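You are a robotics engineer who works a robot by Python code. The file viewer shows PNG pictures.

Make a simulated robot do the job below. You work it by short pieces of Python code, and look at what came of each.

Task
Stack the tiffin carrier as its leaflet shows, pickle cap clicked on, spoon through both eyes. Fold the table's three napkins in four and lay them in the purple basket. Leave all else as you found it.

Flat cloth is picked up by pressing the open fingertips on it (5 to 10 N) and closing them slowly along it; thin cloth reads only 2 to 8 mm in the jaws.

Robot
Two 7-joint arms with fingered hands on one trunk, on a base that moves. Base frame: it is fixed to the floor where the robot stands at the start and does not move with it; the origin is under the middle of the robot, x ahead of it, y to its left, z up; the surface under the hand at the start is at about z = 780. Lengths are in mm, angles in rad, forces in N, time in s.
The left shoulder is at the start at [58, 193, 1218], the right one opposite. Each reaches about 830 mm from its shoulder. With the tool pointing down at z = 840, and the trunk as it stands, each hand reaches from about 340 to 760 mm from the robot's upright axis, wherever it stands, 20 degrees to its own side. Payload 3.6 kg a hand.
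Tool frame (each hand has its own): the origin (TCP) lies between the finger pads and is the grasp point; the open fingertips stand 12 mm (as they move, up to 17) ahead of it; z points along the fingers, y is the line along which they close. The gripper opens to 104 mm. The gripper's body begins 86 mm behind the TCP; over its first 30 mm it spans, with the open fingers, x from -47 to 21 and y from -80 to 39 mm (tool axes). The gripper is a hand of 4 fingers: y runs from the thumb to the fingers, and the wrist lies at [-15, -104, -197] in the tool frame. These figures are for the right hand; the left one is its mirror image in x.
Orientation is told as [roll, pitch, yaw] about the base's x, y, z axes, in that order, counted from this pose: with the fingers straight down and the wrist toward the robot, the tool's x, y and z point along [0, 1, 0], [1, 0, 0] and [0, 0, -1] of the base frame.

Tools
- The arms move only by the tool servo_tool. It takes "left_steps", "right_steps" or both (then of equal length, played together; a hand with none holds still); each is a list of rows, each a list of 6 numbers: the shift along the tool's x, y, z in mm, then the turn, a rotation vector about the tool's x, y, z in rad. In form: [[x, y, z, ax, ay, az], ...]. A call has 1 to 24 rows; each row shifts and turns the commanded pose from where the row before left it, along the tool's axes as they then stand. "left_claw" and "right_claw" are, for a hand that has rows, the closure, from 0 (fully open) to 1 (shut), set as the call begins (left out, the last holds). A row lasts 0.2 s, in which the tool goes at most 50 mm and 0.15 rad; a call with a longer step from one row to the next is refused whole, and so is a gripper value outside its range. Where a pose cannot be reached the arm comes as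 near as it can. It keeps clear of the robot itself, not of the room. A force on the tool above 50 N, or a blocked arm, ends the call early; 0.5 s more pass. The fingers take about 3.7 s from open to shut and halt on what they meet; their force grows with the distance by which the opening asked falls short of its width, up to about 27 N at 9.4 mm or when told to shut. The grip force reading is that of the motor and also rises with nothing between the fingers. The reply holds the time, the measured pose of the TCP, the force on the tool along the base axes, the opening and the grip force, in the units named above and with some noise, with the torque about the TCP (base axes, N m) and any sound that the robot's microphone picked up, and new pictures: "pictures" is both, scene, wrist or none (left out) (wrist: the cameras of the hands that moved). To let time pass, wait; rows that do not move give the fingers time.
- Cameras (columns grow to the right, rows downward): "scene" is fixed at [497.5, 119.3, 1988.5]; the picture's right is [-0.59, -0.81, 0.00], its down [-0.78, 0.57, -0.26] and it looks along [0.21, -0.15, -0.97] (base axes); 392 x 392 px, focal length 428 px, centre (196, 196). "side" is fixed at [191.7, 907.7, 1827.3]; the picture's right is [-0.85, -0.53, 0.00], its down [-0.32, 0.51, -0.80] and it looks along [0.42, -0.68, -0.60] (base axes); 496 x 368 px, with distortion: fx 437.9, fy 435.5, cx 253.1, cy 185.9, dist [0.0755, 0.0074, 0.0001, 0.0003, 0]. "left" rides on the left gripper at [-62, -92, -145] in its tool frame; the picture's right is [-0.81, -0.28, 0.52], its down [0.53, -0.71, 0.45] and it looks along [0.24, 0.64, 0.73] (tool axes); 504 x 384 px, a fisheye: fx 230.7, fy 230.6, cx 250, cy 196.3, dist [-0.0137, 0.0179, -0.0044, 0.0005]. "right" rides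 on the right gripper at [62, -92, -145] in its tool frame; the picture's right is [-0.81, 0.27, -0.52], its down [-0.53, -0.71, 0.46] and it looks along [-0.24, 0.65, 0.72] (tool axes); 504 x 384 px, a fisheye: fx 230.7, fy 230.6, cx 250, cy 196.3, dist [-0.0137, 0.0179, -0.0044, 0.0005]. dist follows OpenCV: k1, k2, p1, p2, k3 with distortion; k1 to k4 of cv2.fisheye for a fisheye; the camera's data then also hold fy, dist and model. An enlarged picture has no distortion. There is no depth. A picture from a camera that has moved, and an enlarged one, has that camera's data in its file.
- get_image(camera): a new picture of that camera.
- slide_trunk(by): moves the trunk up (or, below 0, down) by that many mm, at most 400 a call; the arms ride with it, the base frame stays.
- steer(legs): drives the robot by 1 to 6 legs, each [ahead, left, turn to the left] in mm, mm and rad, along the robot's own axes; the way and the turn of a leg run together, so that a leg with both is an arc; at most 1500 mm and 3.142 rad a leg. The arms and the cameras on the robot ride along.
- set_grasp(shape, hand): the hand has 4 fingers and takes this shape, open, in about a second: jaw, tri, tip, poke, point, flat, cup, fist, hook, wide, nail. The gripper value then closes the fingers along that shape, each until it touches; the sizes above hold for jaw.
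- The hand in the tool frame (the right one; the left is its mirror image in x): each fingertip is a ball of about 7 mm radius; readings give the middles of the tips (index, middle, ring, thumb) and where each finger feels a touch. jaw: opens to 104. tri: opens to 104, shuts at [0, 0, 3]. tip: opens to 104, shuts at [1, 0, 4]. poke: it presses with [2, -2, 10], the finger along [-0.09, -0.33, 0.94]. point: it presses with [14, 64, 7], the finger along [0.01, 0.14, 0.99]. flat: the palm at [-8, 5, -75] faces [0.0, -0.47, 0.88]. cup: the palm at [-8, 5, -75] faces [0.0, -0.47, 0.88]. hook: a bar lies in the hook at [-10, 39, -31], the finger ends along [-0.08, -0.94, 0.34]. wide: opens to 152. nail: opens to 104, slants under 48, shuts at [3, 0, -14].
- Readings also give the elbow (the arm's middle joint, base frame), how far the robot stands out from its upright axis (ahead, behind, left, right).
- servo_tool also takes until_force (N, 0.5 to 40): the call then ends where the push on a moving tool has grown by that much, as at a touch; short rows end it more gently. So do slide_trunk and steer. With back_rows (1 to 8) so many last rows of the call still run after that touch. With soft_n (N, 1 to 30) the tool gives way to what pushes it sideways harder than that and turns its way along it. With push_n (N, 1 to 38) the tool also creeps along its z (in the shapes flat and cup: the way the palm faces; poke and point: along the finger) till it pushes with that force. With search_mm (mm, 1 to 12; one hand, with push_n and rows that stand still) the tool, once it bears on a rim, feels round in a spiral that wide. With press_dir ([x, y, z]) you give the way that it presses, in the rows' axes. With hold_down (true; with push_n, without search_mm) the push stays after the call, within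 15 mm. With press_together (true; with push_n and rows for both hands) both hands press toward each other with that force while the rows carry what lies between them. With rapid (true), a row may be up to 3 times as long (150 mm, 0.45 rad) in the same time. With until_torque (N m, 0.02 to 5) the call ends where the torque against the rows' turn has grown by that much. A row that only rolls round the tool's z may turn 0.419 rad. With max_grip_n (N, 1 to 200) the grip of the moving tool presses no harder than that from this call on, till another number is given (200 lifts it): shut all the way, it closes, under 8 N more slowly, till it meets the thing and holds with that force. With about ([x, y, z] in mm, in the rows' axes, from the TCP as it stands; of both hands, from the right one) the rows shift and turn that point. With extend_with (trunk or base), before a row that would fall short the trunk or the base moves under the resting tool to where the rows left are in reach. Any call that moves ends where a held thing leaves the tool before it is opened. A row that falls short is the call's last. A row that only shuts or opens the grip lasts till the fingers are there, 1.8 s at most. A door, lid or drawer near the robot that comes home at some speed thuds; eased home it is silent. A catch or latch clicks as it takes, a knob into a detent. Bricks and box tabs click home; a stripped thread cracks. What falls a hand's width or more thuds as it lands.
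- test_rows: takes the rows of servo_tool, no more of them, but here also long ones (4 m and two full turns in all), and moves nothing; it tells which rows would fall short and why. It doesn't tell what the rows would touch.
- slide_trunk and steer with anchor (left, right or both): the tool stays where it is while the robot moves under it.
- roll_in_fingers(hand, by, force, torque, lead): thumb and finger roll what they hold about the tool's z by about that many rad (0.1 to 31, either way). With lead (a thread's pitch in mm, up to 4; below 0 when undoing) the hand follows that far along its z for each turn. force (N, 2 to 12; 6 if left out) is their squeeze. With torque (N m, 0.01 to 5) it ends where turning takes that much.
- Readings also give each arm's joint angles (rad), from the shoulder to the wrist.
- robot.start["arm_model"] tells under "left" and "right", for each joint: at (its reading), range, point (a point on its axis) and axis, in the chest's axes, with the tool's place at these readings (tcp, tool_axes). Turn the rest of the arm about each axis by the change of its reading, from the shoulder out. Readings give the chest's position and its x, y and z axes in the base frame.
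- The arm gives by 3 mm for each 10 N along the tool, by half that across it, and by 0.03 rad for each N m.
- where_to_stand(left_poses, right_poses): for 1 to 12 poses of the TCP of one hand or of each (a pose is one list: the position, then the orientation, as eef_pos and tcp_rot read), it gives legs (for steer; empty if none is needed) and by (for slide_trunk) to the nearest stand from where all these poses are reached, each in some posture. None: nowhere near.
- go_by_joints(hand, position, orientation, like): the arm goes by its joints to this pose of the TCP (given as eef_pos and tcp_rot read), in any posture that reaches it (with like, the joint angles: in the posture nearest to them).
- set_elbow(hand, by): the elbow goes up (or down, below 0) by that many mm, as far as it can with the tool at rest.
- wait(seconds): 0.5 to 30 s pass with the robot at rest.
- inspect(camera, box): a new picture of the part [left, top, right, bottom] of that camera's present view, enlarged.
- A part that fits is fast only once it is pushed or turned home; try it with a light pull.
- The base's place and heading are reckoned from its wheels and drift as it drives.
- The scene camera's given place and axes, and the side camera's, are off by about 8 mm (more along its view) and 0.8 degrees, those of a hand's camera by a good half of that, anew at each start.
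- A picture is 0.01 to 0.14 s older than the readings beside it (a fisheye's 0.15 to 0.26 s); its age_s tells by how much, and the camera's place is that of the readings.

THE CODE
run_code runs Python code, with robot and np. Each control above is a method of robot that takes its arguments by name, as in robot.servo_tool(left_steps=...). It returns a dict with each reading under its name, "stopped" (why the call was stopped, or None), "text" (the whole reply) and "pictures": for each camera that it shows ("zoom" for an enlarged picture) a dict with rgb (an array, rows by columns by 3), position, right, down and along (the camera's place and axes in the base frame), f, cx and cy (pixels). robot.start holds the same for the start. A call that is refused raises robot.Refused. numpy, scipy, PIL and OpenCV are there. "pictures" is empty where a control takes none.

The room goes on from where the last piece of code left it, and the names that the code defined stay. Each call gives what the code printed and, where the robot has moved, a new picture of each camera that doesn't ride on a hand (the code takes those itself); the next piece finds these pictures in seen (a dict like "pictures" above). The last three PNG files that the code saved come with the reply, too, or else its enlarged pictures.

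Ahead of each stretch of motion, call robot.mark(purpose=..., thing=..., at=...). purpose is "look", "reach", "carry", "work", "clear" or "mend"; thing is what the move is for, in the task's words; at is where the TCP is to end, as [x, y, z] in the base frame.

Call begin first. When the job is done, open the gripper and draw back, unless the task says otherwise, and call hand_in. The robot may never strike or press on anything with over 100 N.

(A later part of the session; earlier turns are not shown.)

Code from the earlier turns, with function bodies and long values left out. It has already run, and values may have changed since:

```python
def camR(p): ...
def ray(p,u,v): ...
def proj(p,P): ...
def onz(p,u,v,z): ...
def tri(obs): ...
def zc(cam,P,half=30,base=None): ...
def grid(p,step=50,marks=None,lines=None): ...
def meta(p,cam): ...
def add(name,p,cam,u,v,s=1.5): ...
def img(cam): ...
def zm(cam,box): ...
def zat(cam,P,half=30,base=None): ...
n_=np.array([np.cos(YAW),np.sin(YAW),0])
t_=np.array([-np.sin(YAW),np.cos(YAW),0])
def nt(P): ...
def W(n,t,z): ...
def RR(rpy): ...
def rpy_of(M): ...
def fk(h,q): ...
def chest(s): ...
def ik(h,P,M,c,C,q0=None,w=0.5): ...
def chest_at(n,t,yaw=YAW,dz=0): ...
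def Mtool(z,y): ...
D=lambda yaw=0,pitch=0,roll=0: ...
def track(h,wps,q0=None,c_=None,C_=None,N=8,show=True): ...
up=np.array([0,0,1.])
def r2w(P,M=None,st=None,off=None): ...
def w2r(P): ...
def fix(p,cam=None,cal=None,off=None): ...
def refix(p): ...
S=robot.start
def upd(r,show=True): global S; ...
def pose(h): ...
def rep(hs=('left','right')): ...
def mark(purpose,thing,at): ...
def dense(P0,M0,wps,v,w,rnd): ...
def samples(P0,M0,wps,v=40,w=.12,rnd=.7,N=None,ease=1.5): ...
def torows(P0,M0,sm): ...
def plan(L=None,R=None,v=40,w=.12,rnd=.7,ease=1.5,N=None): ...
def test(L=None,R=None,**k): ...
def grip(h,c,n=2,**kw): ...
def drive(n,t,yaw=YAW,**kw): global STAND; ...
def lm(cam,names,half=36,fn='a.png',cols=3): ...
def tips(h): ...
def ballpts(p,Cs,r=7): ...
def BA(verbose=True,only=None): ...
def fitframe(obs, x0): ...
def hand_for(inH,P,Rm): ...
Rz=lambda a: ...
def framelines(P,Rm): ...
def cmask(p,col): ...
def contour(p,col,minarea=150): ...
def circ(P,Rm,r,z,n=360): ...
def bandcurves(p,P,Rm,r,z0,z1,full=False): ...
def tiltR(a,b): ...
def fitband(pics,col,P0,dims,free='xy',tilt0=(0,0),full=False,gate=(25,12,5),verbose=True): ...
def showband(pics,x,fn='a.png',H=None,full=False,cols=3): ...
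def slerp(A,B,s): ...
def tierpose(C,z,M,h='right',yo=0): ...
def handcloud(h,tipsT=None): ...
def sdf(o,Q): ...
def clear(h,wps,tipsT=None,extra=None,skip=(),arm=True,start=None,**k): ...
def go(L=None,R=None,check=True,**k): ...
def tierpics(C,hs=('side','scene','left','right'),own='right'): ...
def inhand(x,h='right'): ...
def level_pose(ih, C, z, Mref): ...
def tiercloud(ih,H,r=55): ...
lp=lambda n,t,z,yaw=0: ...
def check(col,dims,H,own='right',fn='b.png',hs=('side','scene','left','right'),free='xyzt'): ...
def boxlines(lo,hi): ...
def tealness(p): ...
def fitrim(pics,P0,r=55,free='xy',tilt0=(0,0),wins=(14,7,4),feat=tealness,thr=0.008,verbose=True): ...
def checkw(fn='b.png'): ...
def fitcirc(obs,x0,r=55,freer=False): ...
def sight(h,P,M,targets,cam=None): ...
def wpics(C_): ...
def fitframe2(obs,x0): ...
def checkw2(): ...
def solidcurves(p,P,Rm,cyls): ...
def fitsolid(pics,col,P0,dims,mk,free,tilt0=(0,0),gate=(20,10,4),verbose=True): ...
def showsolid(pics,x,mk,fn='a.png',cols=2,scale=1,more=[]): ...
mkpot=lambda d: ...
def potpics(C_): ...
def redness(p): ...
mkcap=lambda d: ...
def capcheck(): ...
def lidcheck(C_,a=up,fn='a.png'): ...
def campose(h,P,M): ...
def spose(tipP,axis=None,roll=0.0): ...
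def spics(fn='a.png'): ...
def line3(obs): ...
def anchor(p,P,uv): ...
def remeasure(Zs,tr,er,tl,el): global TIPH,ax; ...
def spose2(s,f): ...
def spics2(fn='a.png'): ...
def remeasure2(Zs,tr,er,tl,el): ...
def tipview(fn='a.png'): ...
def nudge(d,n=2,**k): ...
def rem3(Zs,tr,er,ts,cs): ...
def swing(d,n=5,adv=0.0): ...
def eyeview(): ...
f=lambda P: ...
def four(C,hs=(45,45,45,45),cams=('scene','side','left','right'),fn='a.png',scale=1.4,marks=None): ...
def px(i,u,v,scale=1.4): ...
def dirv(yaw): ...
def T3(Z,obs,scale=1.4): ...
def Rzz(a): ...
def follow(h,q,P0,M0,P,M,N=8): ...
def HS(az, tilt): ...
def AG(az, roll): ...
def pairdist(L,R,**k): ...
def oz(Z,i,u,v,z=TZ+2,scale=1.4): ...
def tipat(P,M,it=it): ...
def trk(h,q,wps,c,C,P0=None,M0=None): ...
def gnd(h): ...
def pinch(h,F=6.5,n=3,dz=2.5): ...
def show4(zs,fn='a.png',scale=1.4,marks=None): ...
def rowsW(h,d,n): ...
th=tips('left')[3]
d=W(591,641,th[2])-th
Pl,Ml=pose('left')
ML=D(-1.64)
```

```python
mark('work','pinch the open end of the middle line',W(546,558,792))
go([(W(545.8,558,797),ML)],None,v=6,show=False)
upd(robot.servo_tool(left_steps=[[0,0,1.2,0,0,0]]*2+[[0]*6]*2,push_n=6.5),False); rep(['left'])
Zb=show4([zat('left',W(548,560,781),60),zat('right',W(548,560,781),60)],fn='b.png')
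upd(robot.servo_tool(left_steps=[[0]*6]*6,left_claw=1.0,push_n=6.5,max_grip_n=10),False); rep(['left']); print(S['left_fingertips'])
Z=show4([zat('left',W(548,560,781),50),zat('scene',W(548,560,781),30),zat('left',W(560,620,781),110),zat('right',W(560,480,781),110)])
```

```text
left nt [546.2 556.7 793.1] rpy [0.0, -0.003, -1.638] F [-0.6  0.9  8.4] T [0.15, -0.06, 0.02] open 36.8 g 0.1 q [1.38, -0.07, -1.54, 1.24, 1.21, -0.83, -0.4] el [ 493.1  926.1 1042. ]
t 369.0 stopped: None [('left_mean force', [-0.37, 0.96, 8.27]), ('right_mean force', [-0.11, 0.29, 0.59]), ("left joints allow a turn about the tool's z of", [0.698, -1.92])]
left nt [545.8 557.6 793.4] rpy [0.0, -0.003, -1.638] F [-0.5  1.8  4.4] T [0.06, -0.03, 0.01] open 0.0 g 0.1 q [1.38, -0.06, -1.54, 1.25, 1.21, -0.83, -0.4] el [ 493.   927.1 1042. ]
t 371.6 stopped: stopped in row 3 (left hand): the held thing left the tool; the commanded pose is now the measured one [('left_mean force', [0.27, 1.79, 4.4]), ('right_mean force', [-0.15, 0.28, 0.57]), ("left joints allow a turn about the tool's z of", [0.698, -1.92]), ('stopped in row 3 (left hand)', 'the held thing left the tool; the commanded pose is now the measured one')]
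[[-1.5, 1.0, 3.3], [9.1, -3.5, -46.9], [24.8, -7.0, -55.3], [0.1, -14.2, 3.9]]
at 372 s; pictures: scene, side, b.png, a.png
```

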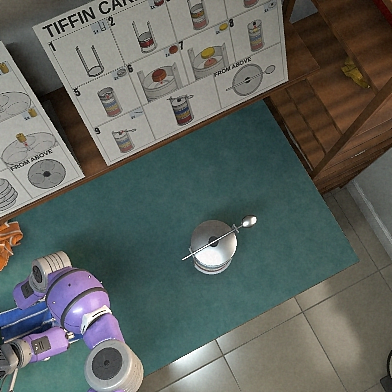

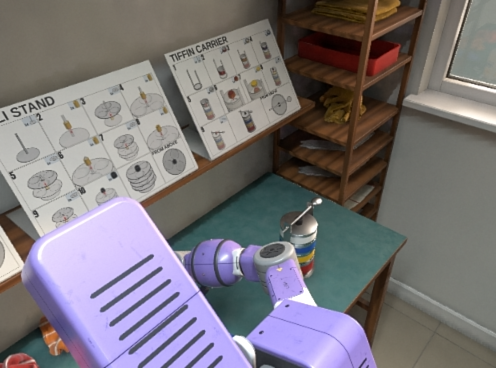

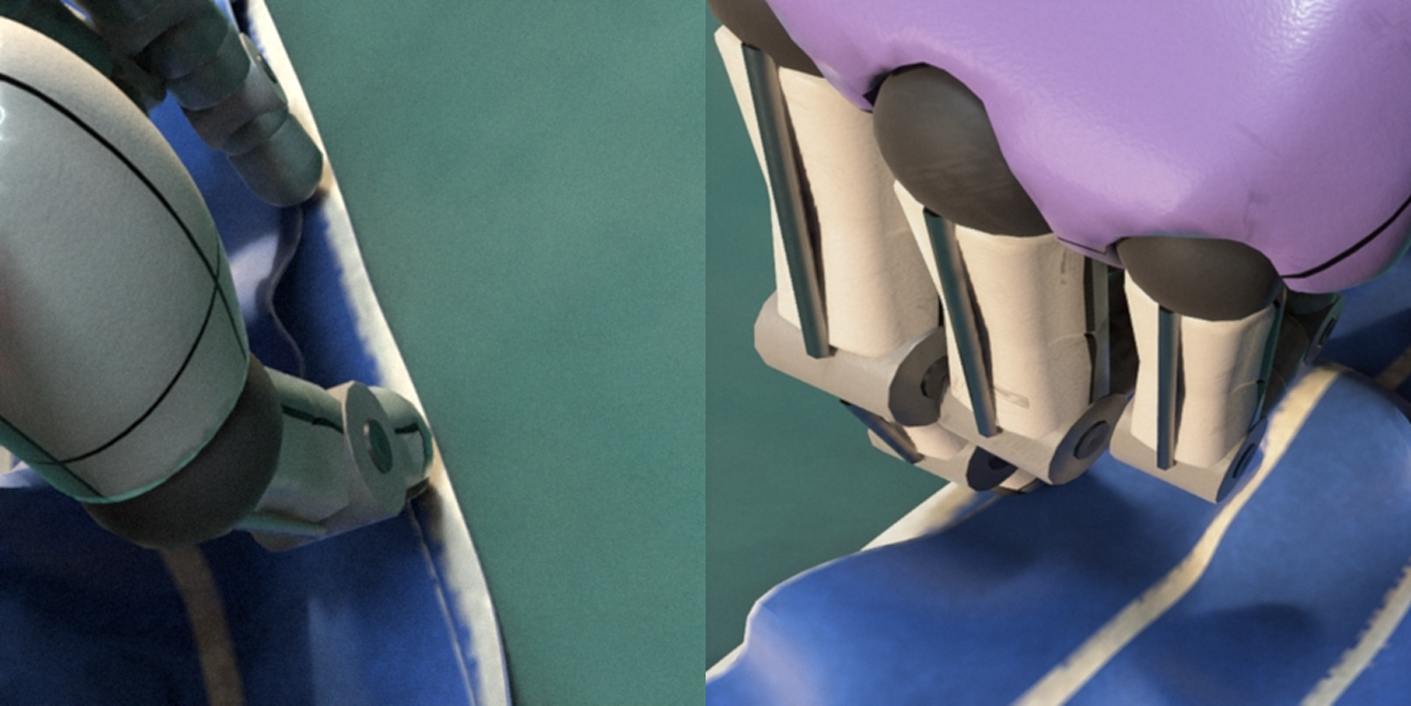

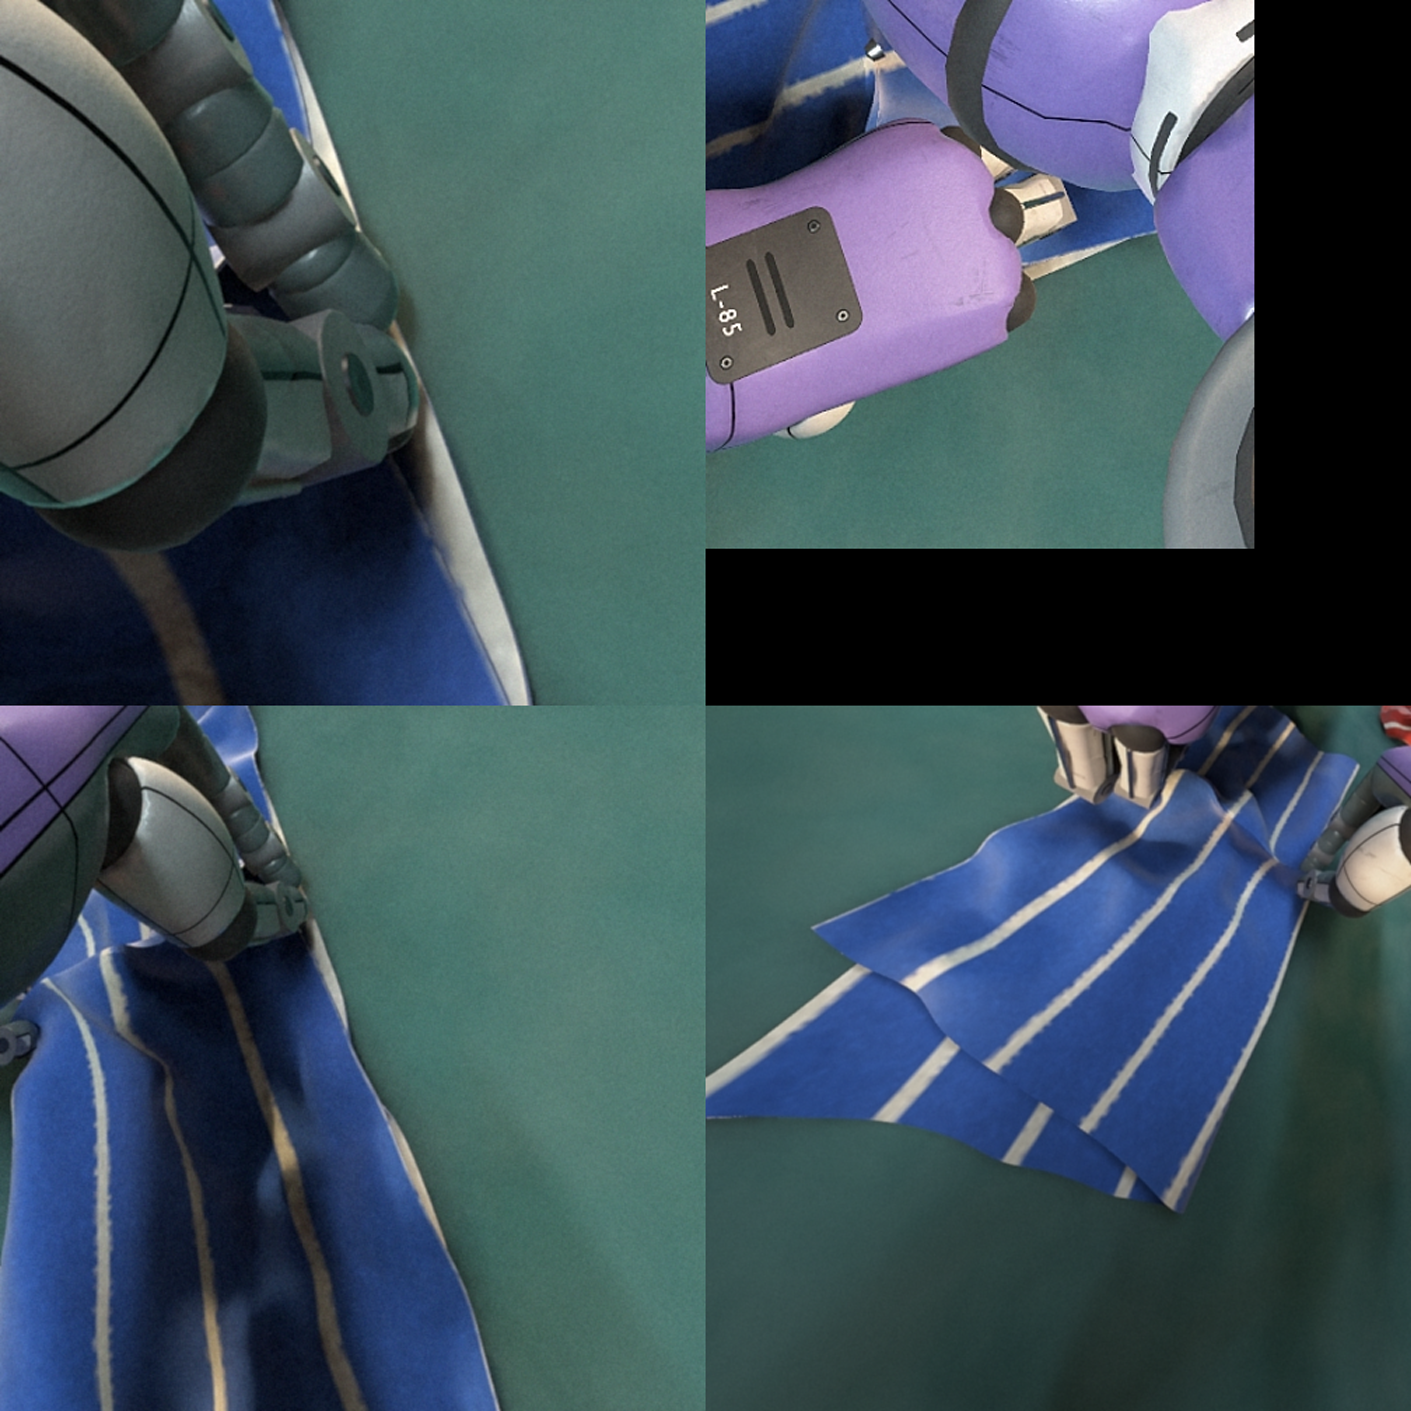

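```python
Pl,Ml=pose('left'); M1=D(-1.64,0.12); itL=np.array([0,35.5,4.0])
mark('mend','spread the blue napkin top layer',tipat(W(568,452,788),M1,itL))
go([(Pl+22*up-4*n_,Ml)],None,v=12,show=False)
go([(tipat(W(540,505,812),M1,itL),M1),(tipat(W(546,497,808),M1,itL),M1)],None,lc=0.45,v=5,hold=4)
print(S['left_fingertips'],[nt(x) for x in tips('left')[[0,3]]])
Z=show4([zat('left',W(548,500,781),60),zat('right',W(560,480,781),110)],marks=gnd('left'))
```

```text
left nt [547.9 532.2 816. ] rpy [0.0, 0.115, -1.636] F [-0.2  0.3  0.2] T [-0.05, -0.03, 0.02] open 57.5 g 0.1 q [1.45, -0.22, -1.54, 1.12, 1.21, -0.97, -0.34] el [ 494.1  879.7 1066. ]
t 375.5 stopped: None [('left_mean force', [-0.16, 0.21, 0.17]), ('right_mean force', [-0.09, 0.27, 0.55]), ("left joints allow a turn about the tool's z of", [0.349, -1.396])]
[[-0.4, 36.0, 3.8], [8.9, -4.1, -47.1], [25.0, -7.5, -54.2], [-0.1, -36.7, 2.8]] [array([545.2, 497. , 808.1]), array([550.2, 568.9, 817.5])]
at 376 s; pictures: scene, side, a.png
```

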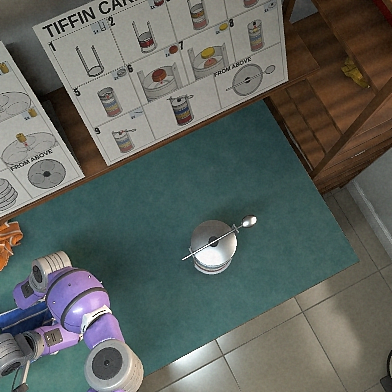

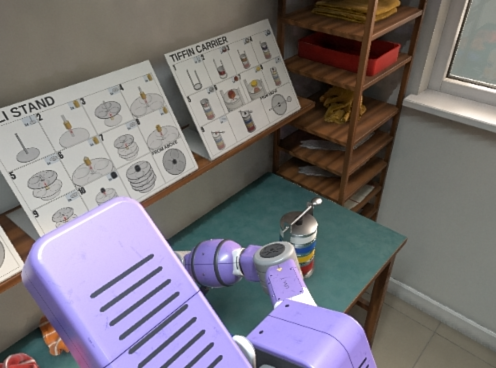

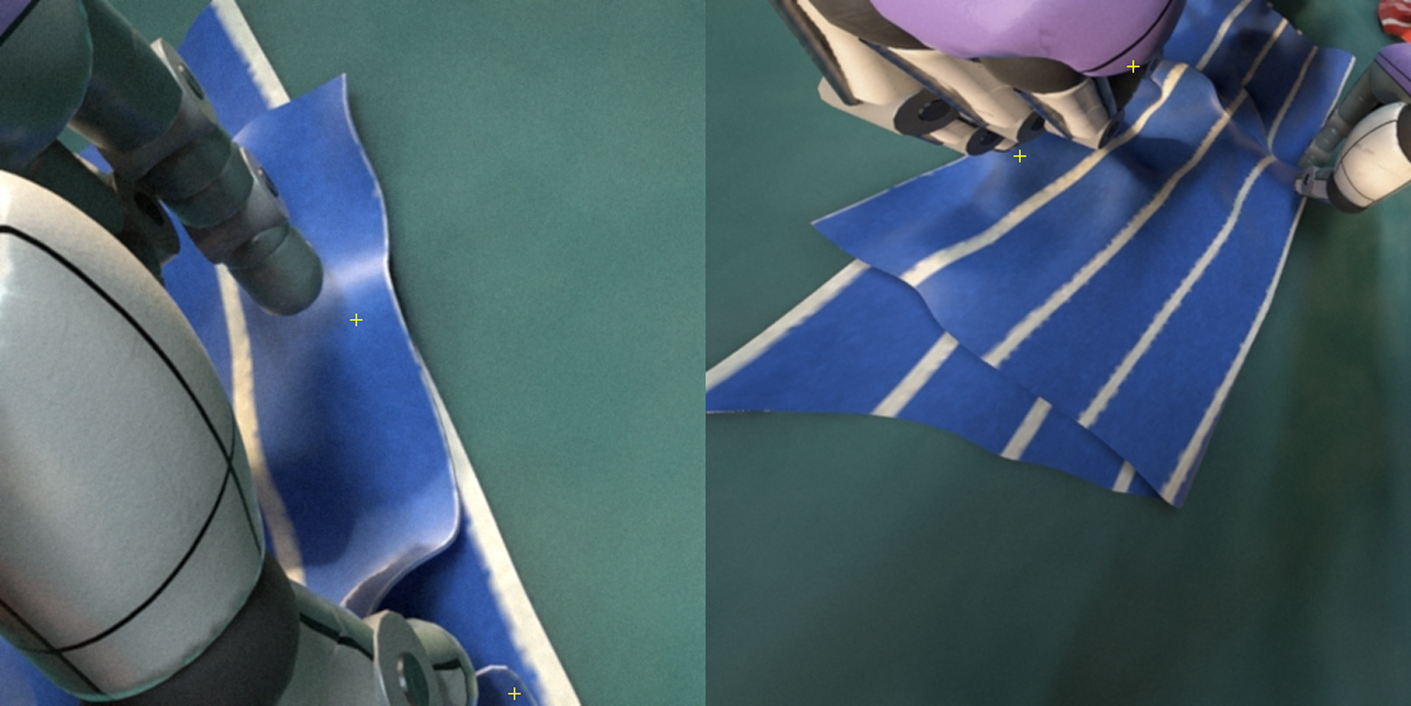

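```python
test([(tipat(W(550,497,788),M1,itL),M1),(tipat(W(566,452,788),M1,itL),M1)],None)
go([(tipat(W(550,497,792),M1,itL),M1)],None,v=8,show=False)
upd(robot.servo_tool(left_steps=[[0,0,1.2,0,0,0]]*2+[[0]*6]*3,push_n=4.5),False); rep(['left']); print([nt(x) for x in tips('left')[[0,3]]])
upd(robot.servo_tool(left_steps=rowsW('left',16*n_-45*t_,7),push_n=4.5),False); rep(['left']); print([nt(x) for x in tips('left')[[0,3]]])
Z=show4([zat('left',W(548,500,781),90),zat('right',W(560,480,781),110),zat('scene',W(570,600,781),60),zat('left',W(560,640,781),80)])
```

```text
4 rows left hand would fall short: row 3, 4 (row 3: joint 2 at its end (1 is at the shoulder); short by 6.0 mm and 0.0 rad; the last pose is in reach with the trunk moved by -50.0 mm; with extend_with the robot looks for a place from which the rows are in reach)
left fingertips at the last pose, as now bent (base frame): [[630.0, 355.0, 787.0], [647.0, 385.0, 843.0], [663.0, 383.0, 851.0], [647.0, 425.0, 798.0]]
left nt [552.8 530.6 797.2] rpy [0.003, 0.117, -1.646] F [-0.9  0.2  4.8] T [-0.17, 0.02, -0.02] open 56.5 g 0.1 q [1.42, -0.25, -1.54, 1.02, 1.22, -0.94, -0.42] el [ 487.2  871.6 1060. ]
t 377.9 stopped: None [('left_mean force', [-0.59, 0.04, 5.84]), ('right_mean force', [-0.08, 0.25, 0.55]), ("left joints allow a turn about the tool's z of", [0.349, -1.396])]
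[array([549.9, 496.5, 788.7]), array([555.4, 567.2, 798.7])]
left nt [564.3 501.1 796.9] rpy [0.002, 0.119, -1.646] F [-0.8  1.6  4.5] T [-0.15, -0.01, -0.01] open 57.5 g 0.1 q [1.41, -0.4, -1.5, 0.75, 1.27, -0.93, -0.57] el [ 468.8  826.3 1071. ]
t 379.4 stopped: None [('left hand out of reach, approached as far as the arm can', 'row 5 (row 5: joint 2 at its end (1 is at the shoulder); short by 0.0 mm and 0.0 rad)'), ("left joints allow a turn about the tool's z of", [0.0, -0.873])]
[array([561.6, 465. , 788.6]), array([568.2, 537.8, 797.9])]
at 379 s; pictures: scene, side, a.png
```

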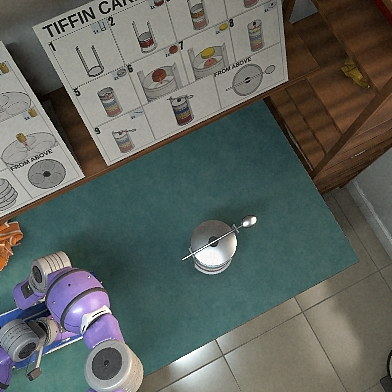

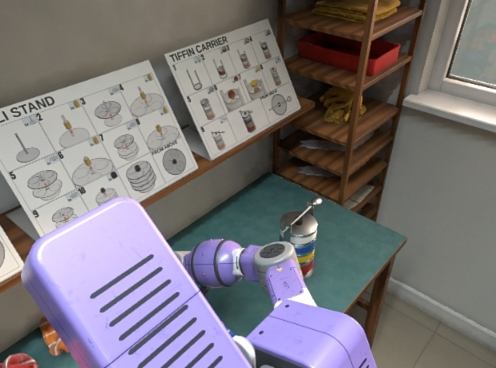

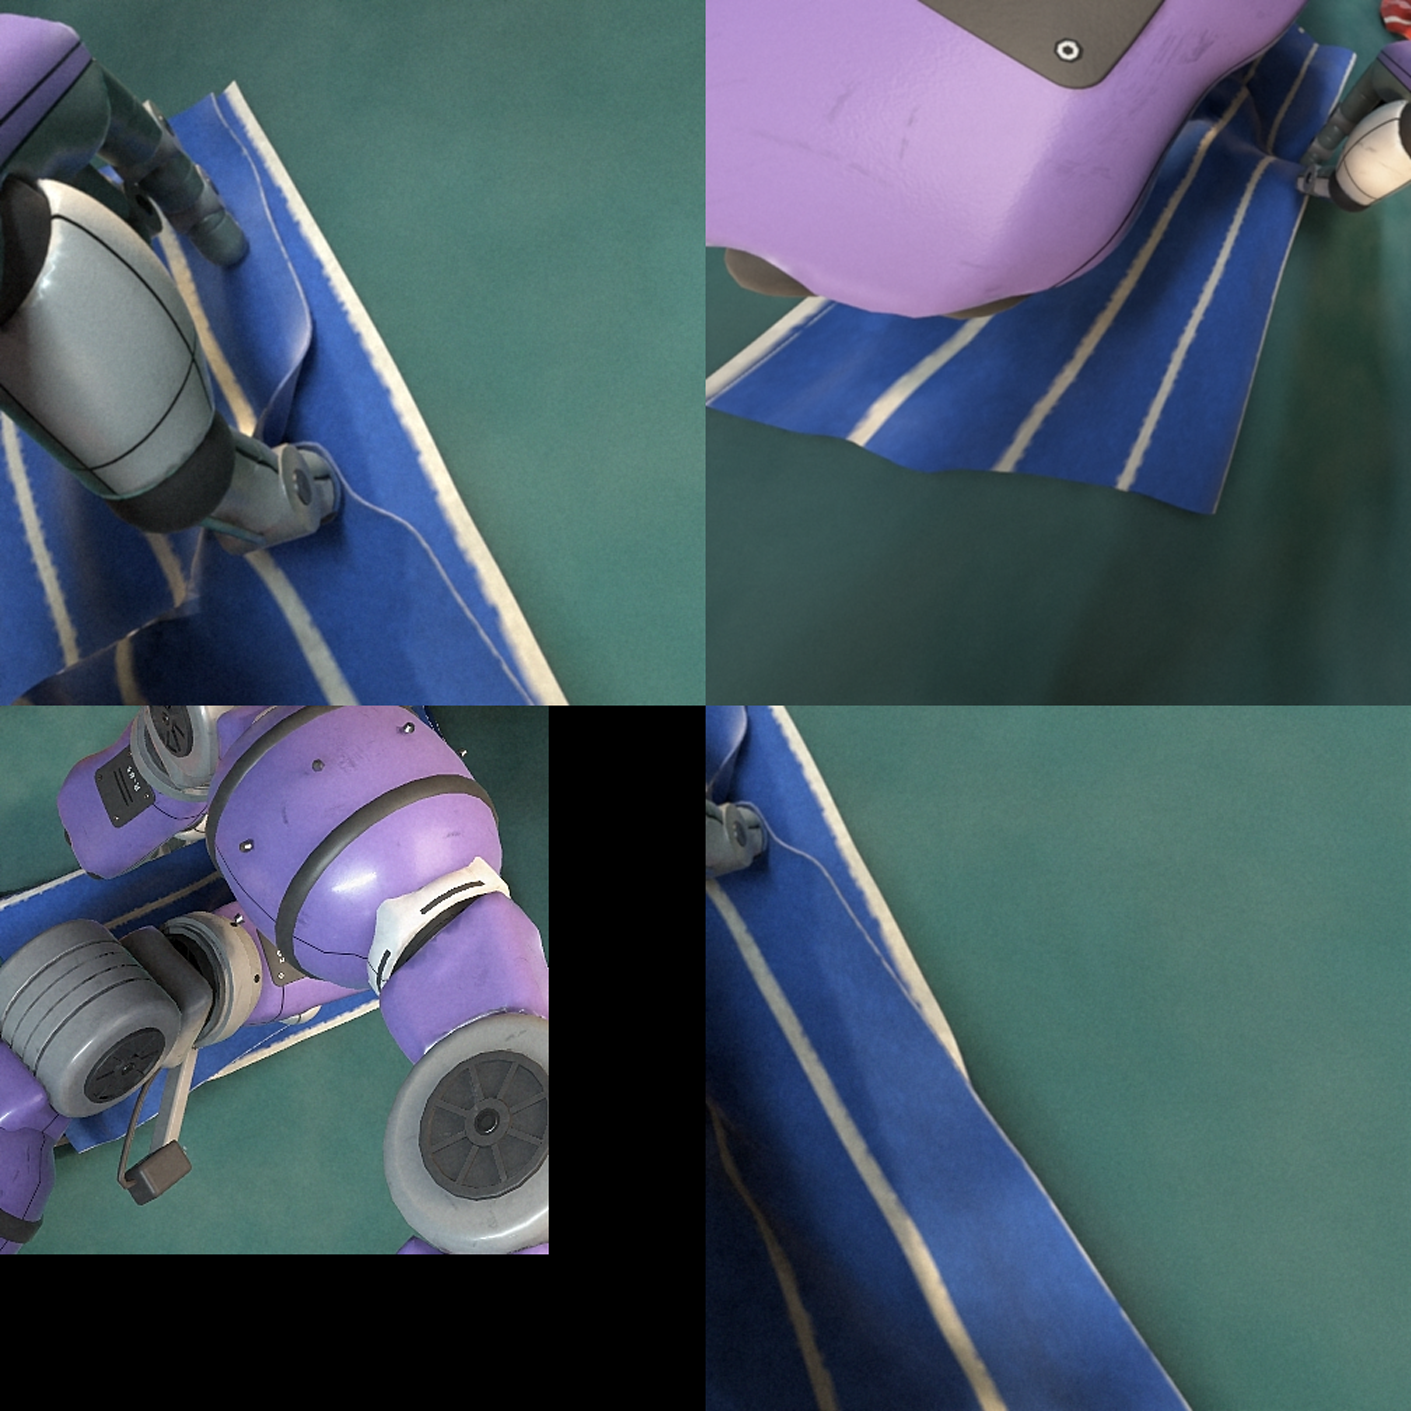

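```python
Pl,Ml=pose('left'); M2=D(-1.64,0.07)
mark('work','ruck up the lower layer of the blue napkin',tipat(W(547,535,788),M2,itL))
go([(Pl+20*up-3*n_,Ml),(tipat(W(545,505,812),M2,itL),M2),(tipat(W(545,520,803),M2,itL),M2),(tipat(W(545.5,520,792),M2,itL),M2)],None,v=14,show=False)
upd(robot.servo_tool(left_steps=[[0,0,1.2,0,0,0]]*2+[[0]*6]*3,push_n=8),False); rep(['left']); print(S['left_fingertips'],[nt(x) for x in tips('left')[[0,3]]])
Zb=show4([zat('left',W(548,545,781),60),zat('right',W(548,545,781),60)],fn='b.png')
upd(robot.servo_tool(left_steps=rowsW('left',1*n_+15*t_,5),push_n=8),False); rep(['left']); print(S['left_fingertips'],[nt(x) for x in tips('left')[[0,3]]])
Z=show4([zat('left',W(548,545,781),60),zat('right',W(560,480,781),110)])
```

```text
left nt [547.8 553.4 794.7] rpy [-0.002, 0.065, -1.638] F [0.5 1.4 7.9] T [-0.27, 0.01, 0.04] open 56.0 g 0.0 q [1.37, -0.12, -1.51, 1.19, 1.17, -0.92, -0.39] el [ 489.8  908.4 1044. ]
t 382.6 stopped: None [('left_mean force', [0.42, 0.69, 9.06]), ('right_mean force', [0.21, 0.15, 0.64]), ("left joints allow a turn about the tool's z of", [0.524, -1.571])]
[[-0.4, 34.3, 4.0], [8.9, -4.1, -47.1], [25.0, -7.5, -54.2], [-0.9, -35.9, 3.8]] [array([545.1, 519.5, 788.5]), array([549.3, 589.4, 793.3])]
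left nt [548.2 565.3 794.9] rpy [-0.002, 0.061, -1.639] F [-0.2 -4.1  6.2] T [-0.32, 0.04, 0.02] open 66.8 g 0.0 q [1.37, -0.08, -1.51, 1.24, 1.17, -0.92, -0.38] el [ 492.6  923.  1041. ]
t 384.1 stopped: None [('left_touch', [[-3.1, 45.3, 12.4], None, None, None]), ("left joints allow a turn about the tool's z of", [0.698, -1.745])]
[[-0.1, 40.7, 3.7], [8.9, -4.1, -47.1], [25.0, -7.5, -54.2], [-0.9, -35.9, 3.8]] [array([545.4, 525. , 788.7]), array([549.7, 601.3, 793.3])]
at 384 s; pictures: scene, side, b.png, a.png
```

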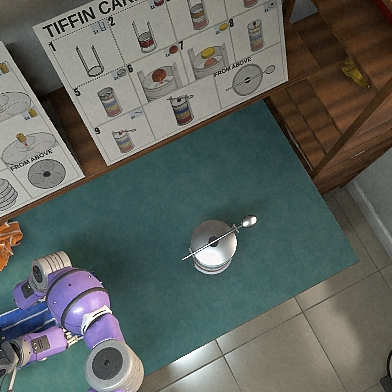

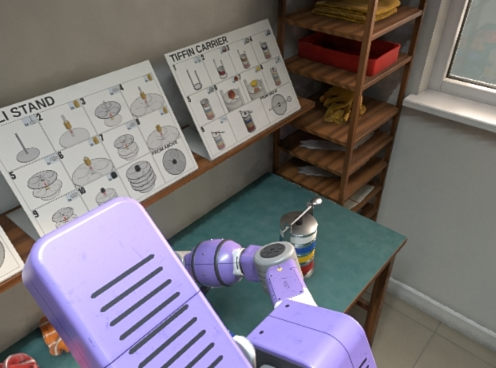

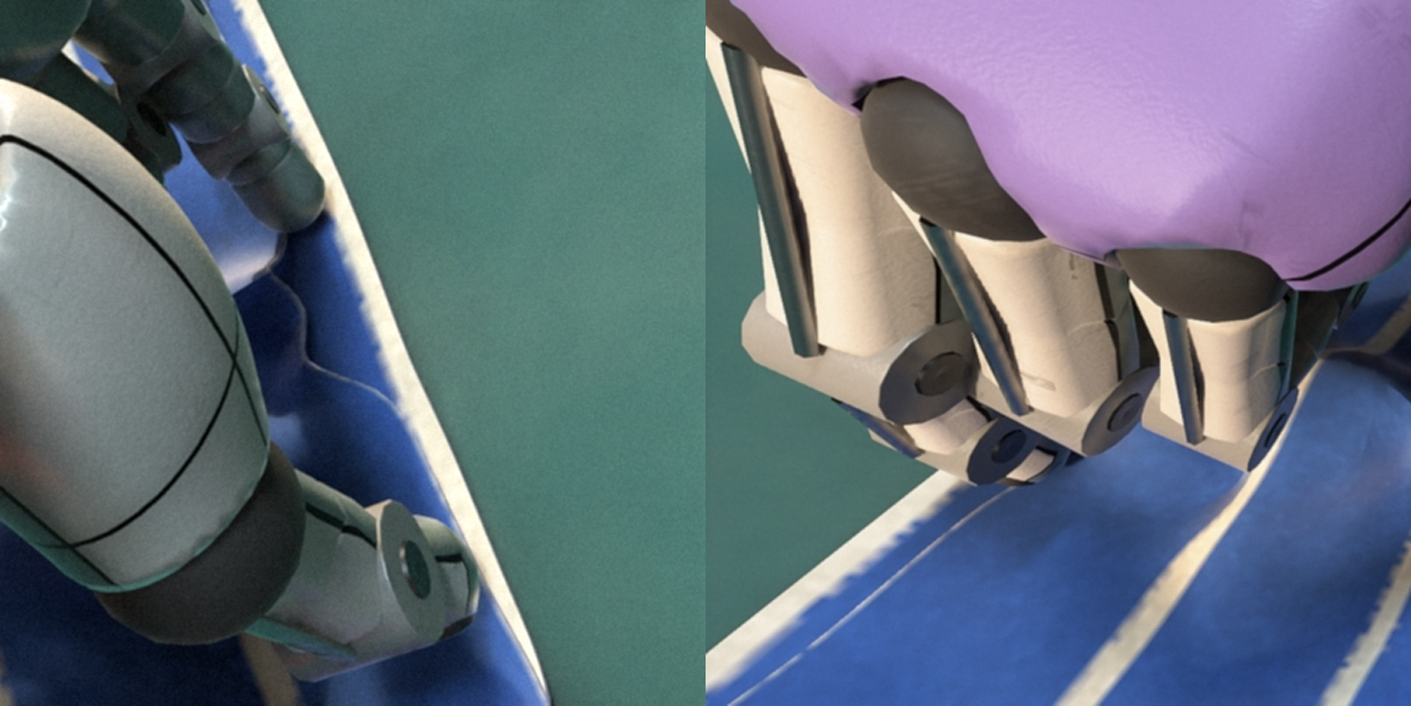

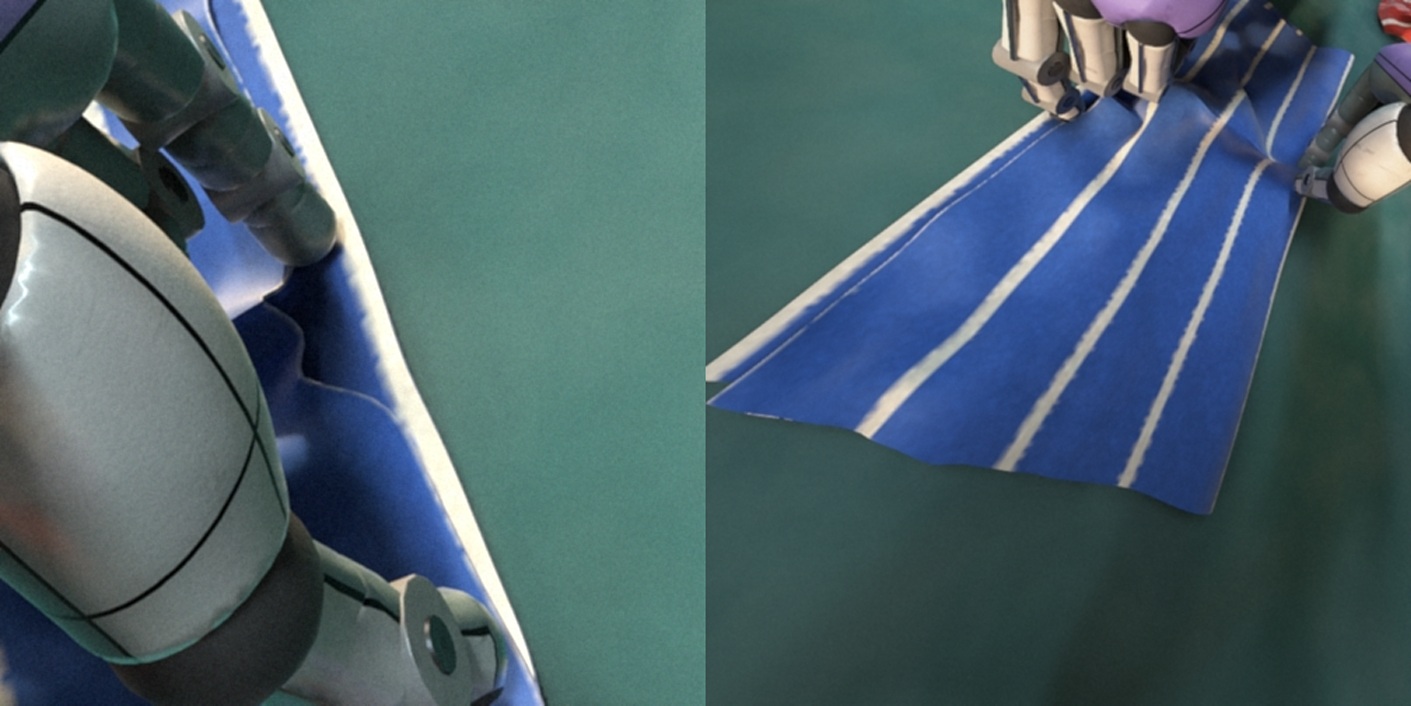

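```python
upd(robot.servo_tool(left_steps=rowsW('left',6*t_,10),left_claw=1.0,push_n=7,max_grip_n=15),False); rep(['left']); print(S['left_fingertips'],[nt(x) for x in tips('left')[[0,3]]])
Z=show4([zat('left',W(548,565,781),55),zat('right',W(560,480,781),110),zat('scene',W(570,600,781),60),zat('left',W(560,640,781),100)])
```

```text
left nt [548.9 572.8 792.7] rpy [-0.002, 0.066, -1.639] F [-0.8 -4.3  6.5] T [-0.17, 0.04, 0.0] open 10.8 g 14.9 q [1.37, -0.06, -1.51, 1.26, 1.17, -0.93, -0.38] el [ 492.7  929.1 1040. ]
t 390.6 stopped: None [("left joints allow a turn about the tool's z of", [0.698, -1.745])]
[[-0.8, 21.2, 2.7], [8.5, -1.0, -57.3], [25.0, -3.4, -66.1], [-3.1, 12.3, -0.3]] [array([546.6, 551.9, 788.6]), array([544.9, 560.8, 792.2])]
at 391 s; pictures: scene, side, a.png
```

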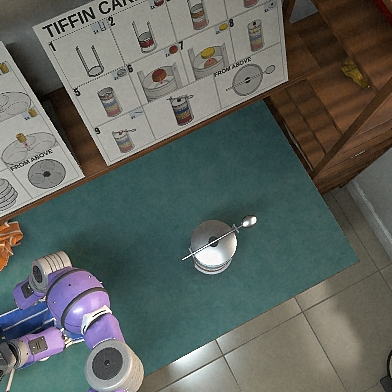

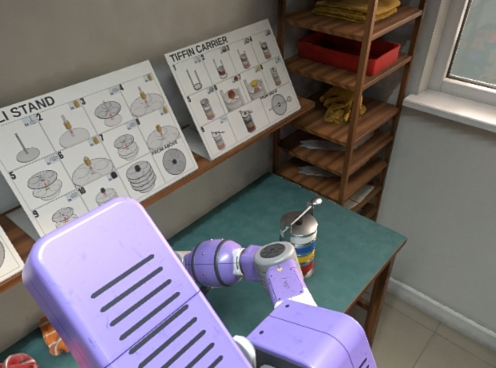

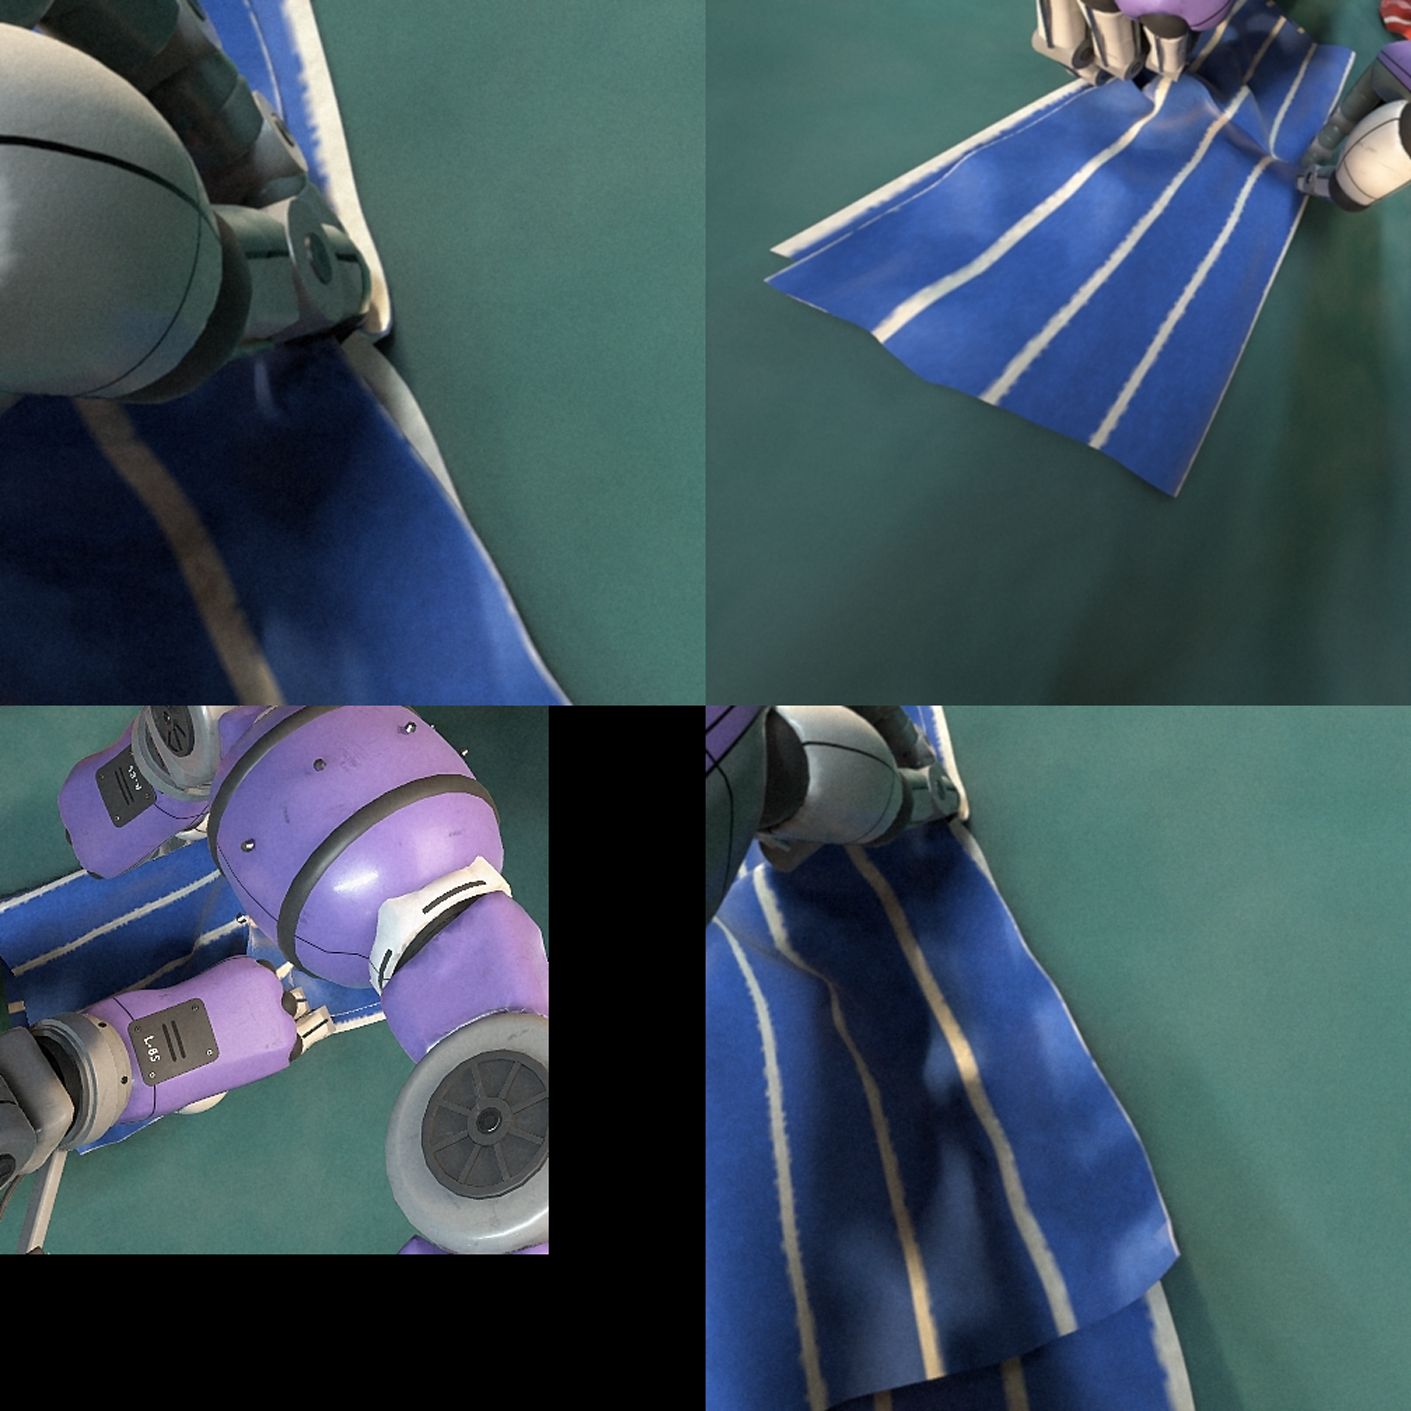

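```python
upd(robot.servo_tool(left_steps=rowsW('left',18*up-6*t_,4)+[[0]*6]),False); rep(['left']); print(S['left_fingertips'],[nt(x) for x in tips('left')[[0,3]]])
Z=show4([zat('left',W(548,565,785),45),zat('right',W(560,540,781),80),zat('scene',W(545,565,781),22),zat('left',W(560,600,781),110)])
```

```text
left nt [549.4 569.4 806.8] rpy [0.002, 0.073, -1.639] F [-0.4  0.   0. ] T [-0.02, -0.06, 0.02] open 10.2 g 14.7 q [1.39, -0.06, -1.5, 1.28, 1.16, -0.96, -0.35] el [ 496.1  926.5 1046. ]
t 392.0 stopped: None [("left joints allow a turn about the tool's z of", [0.698, -1.745])]
[[-0.7, 19.6, 2.7], [8.0, -0.7, -57.3], [25.0, -3.4, -66.1], [-3.1, 12.3, -0.3]] [array([547.4, 550.1, 802.7]), array([545.5, 557.3, 806.2])]
at 392 s; pictures: scene, side, a.png
```

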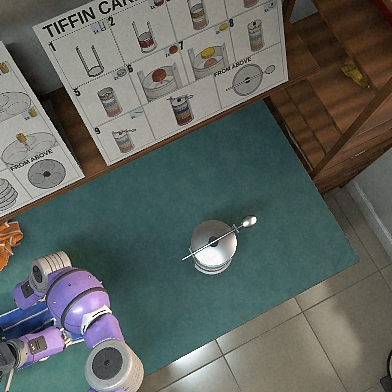

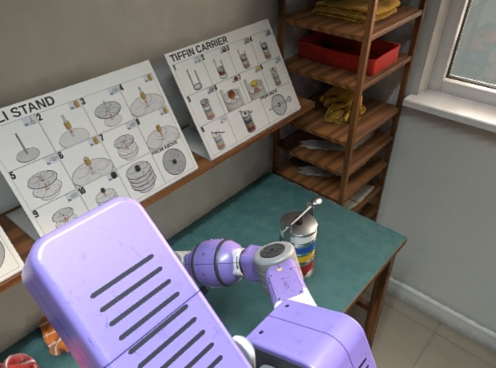

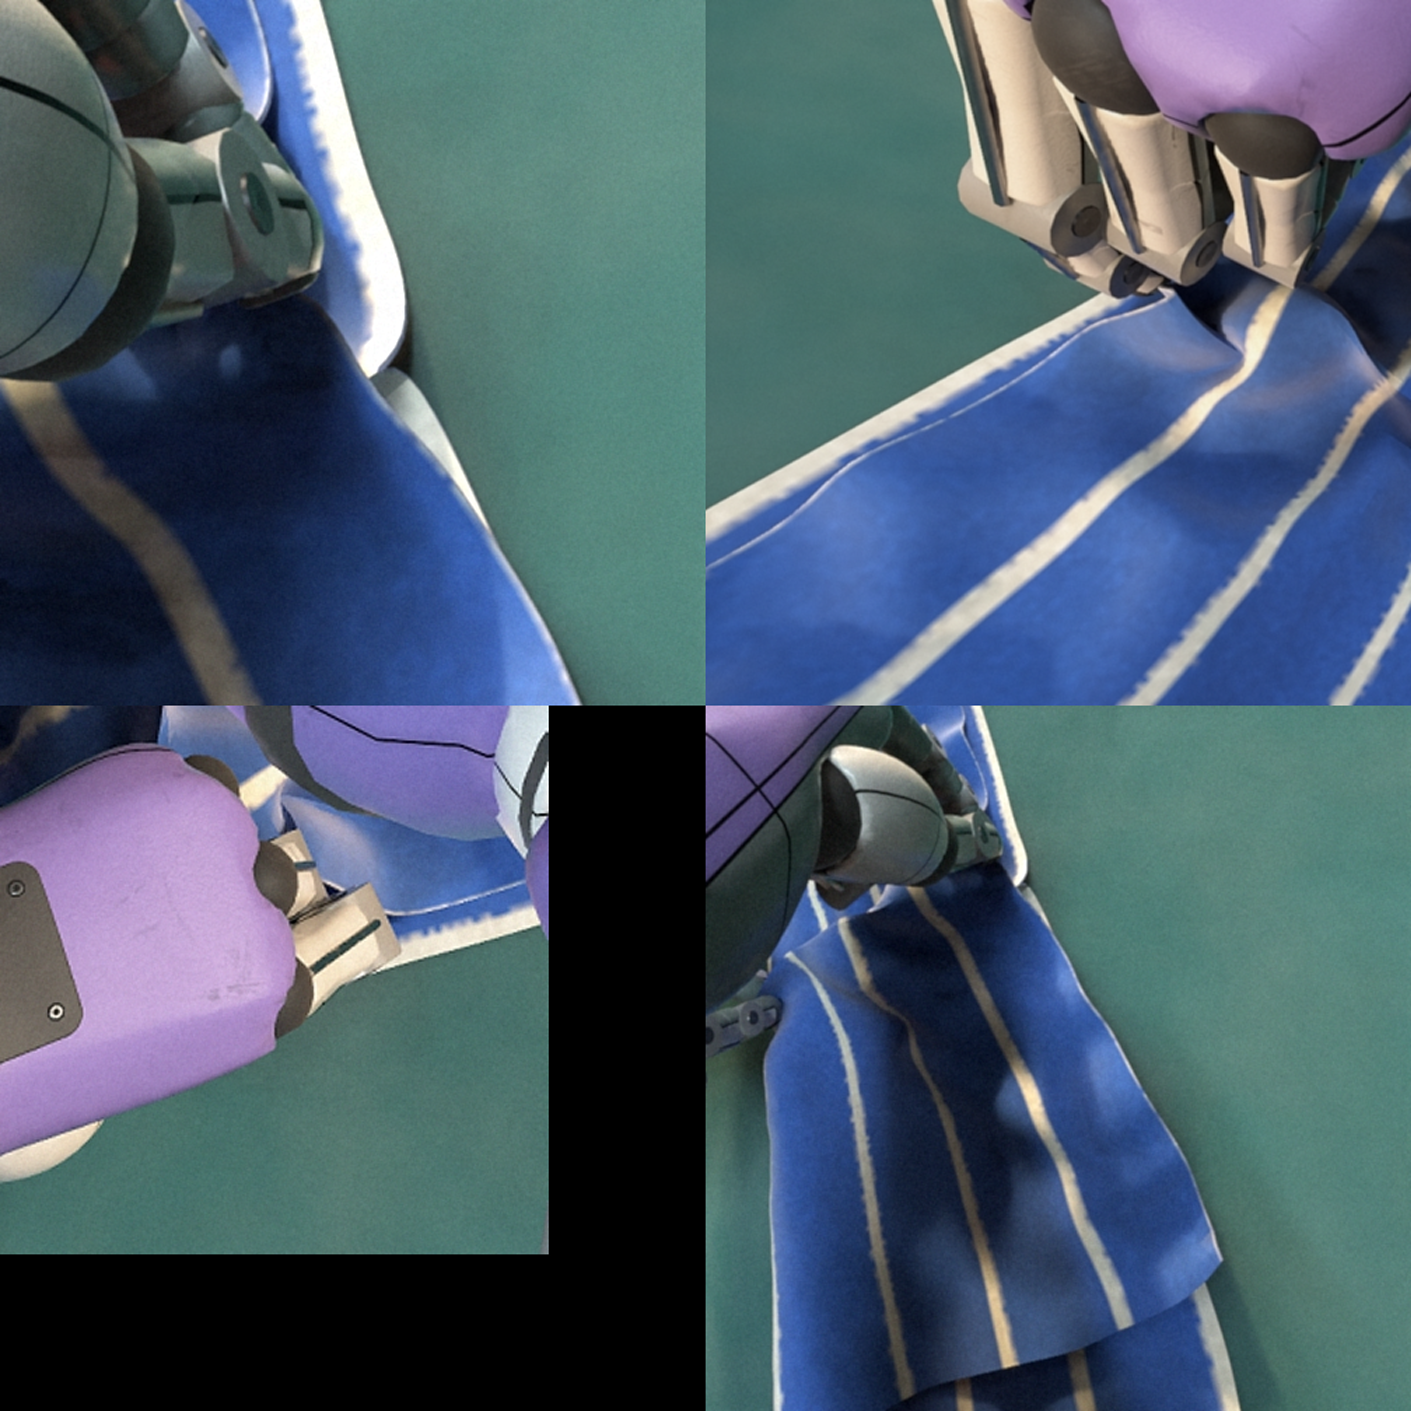

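```python
print(nt(oz(Z,0,385,368,788)),nt(oz(Z,0,405,300,790)),nt(oz(Z,0,400,372,780)),nt(oz(Z,0,350,120,780)),nt(oz(Z,0,470,500,780)))
M3=D(-1.64,0.015)
go([(W(547,571,816),M3),(W(545,572,816),M3)],None,lc=0.73,v=4,hold=5)
print(S['left_fingertips'])
Z=show4([zat('left',W(545,572,785),40),zat('scene',W(545,565,781),22)],marks=gnd('left'))
```

```text
[544.4 573.  788. ] [537.8 568.1 790. ] [545.3 570.8 780. ] [535.7 536.1 780. ] [544.7 589.3 780. ]
left nt [544.4 572.2 815.8] rpy [-0.009, 0.017, -1.638] F [-0.2 -0.   0.1] T [-0.01, -0.05, 0.0] open 28.8 g 0.0 q [1.38, -0.01, -1.48, 1.36, 1.17, -0.94, -0.35] el [ 495.8  941.7 1042. ]
t 394.3 stopped: None [('left_mean force', [-0.26, -0.01, 0.01]), ('right_mean force', [0.25, 0.19, 0.59]), ("left joints allow a turn about the tool's z of", [0.873, -1.92])]
[[0.8, 20.9, 3.1], [7.9, -3.3, -46.6], [25.3, -6.8, -54.8], [0.0, -22.4, 2.7]]
at 394 s; pictures: scene, side, a.png
```

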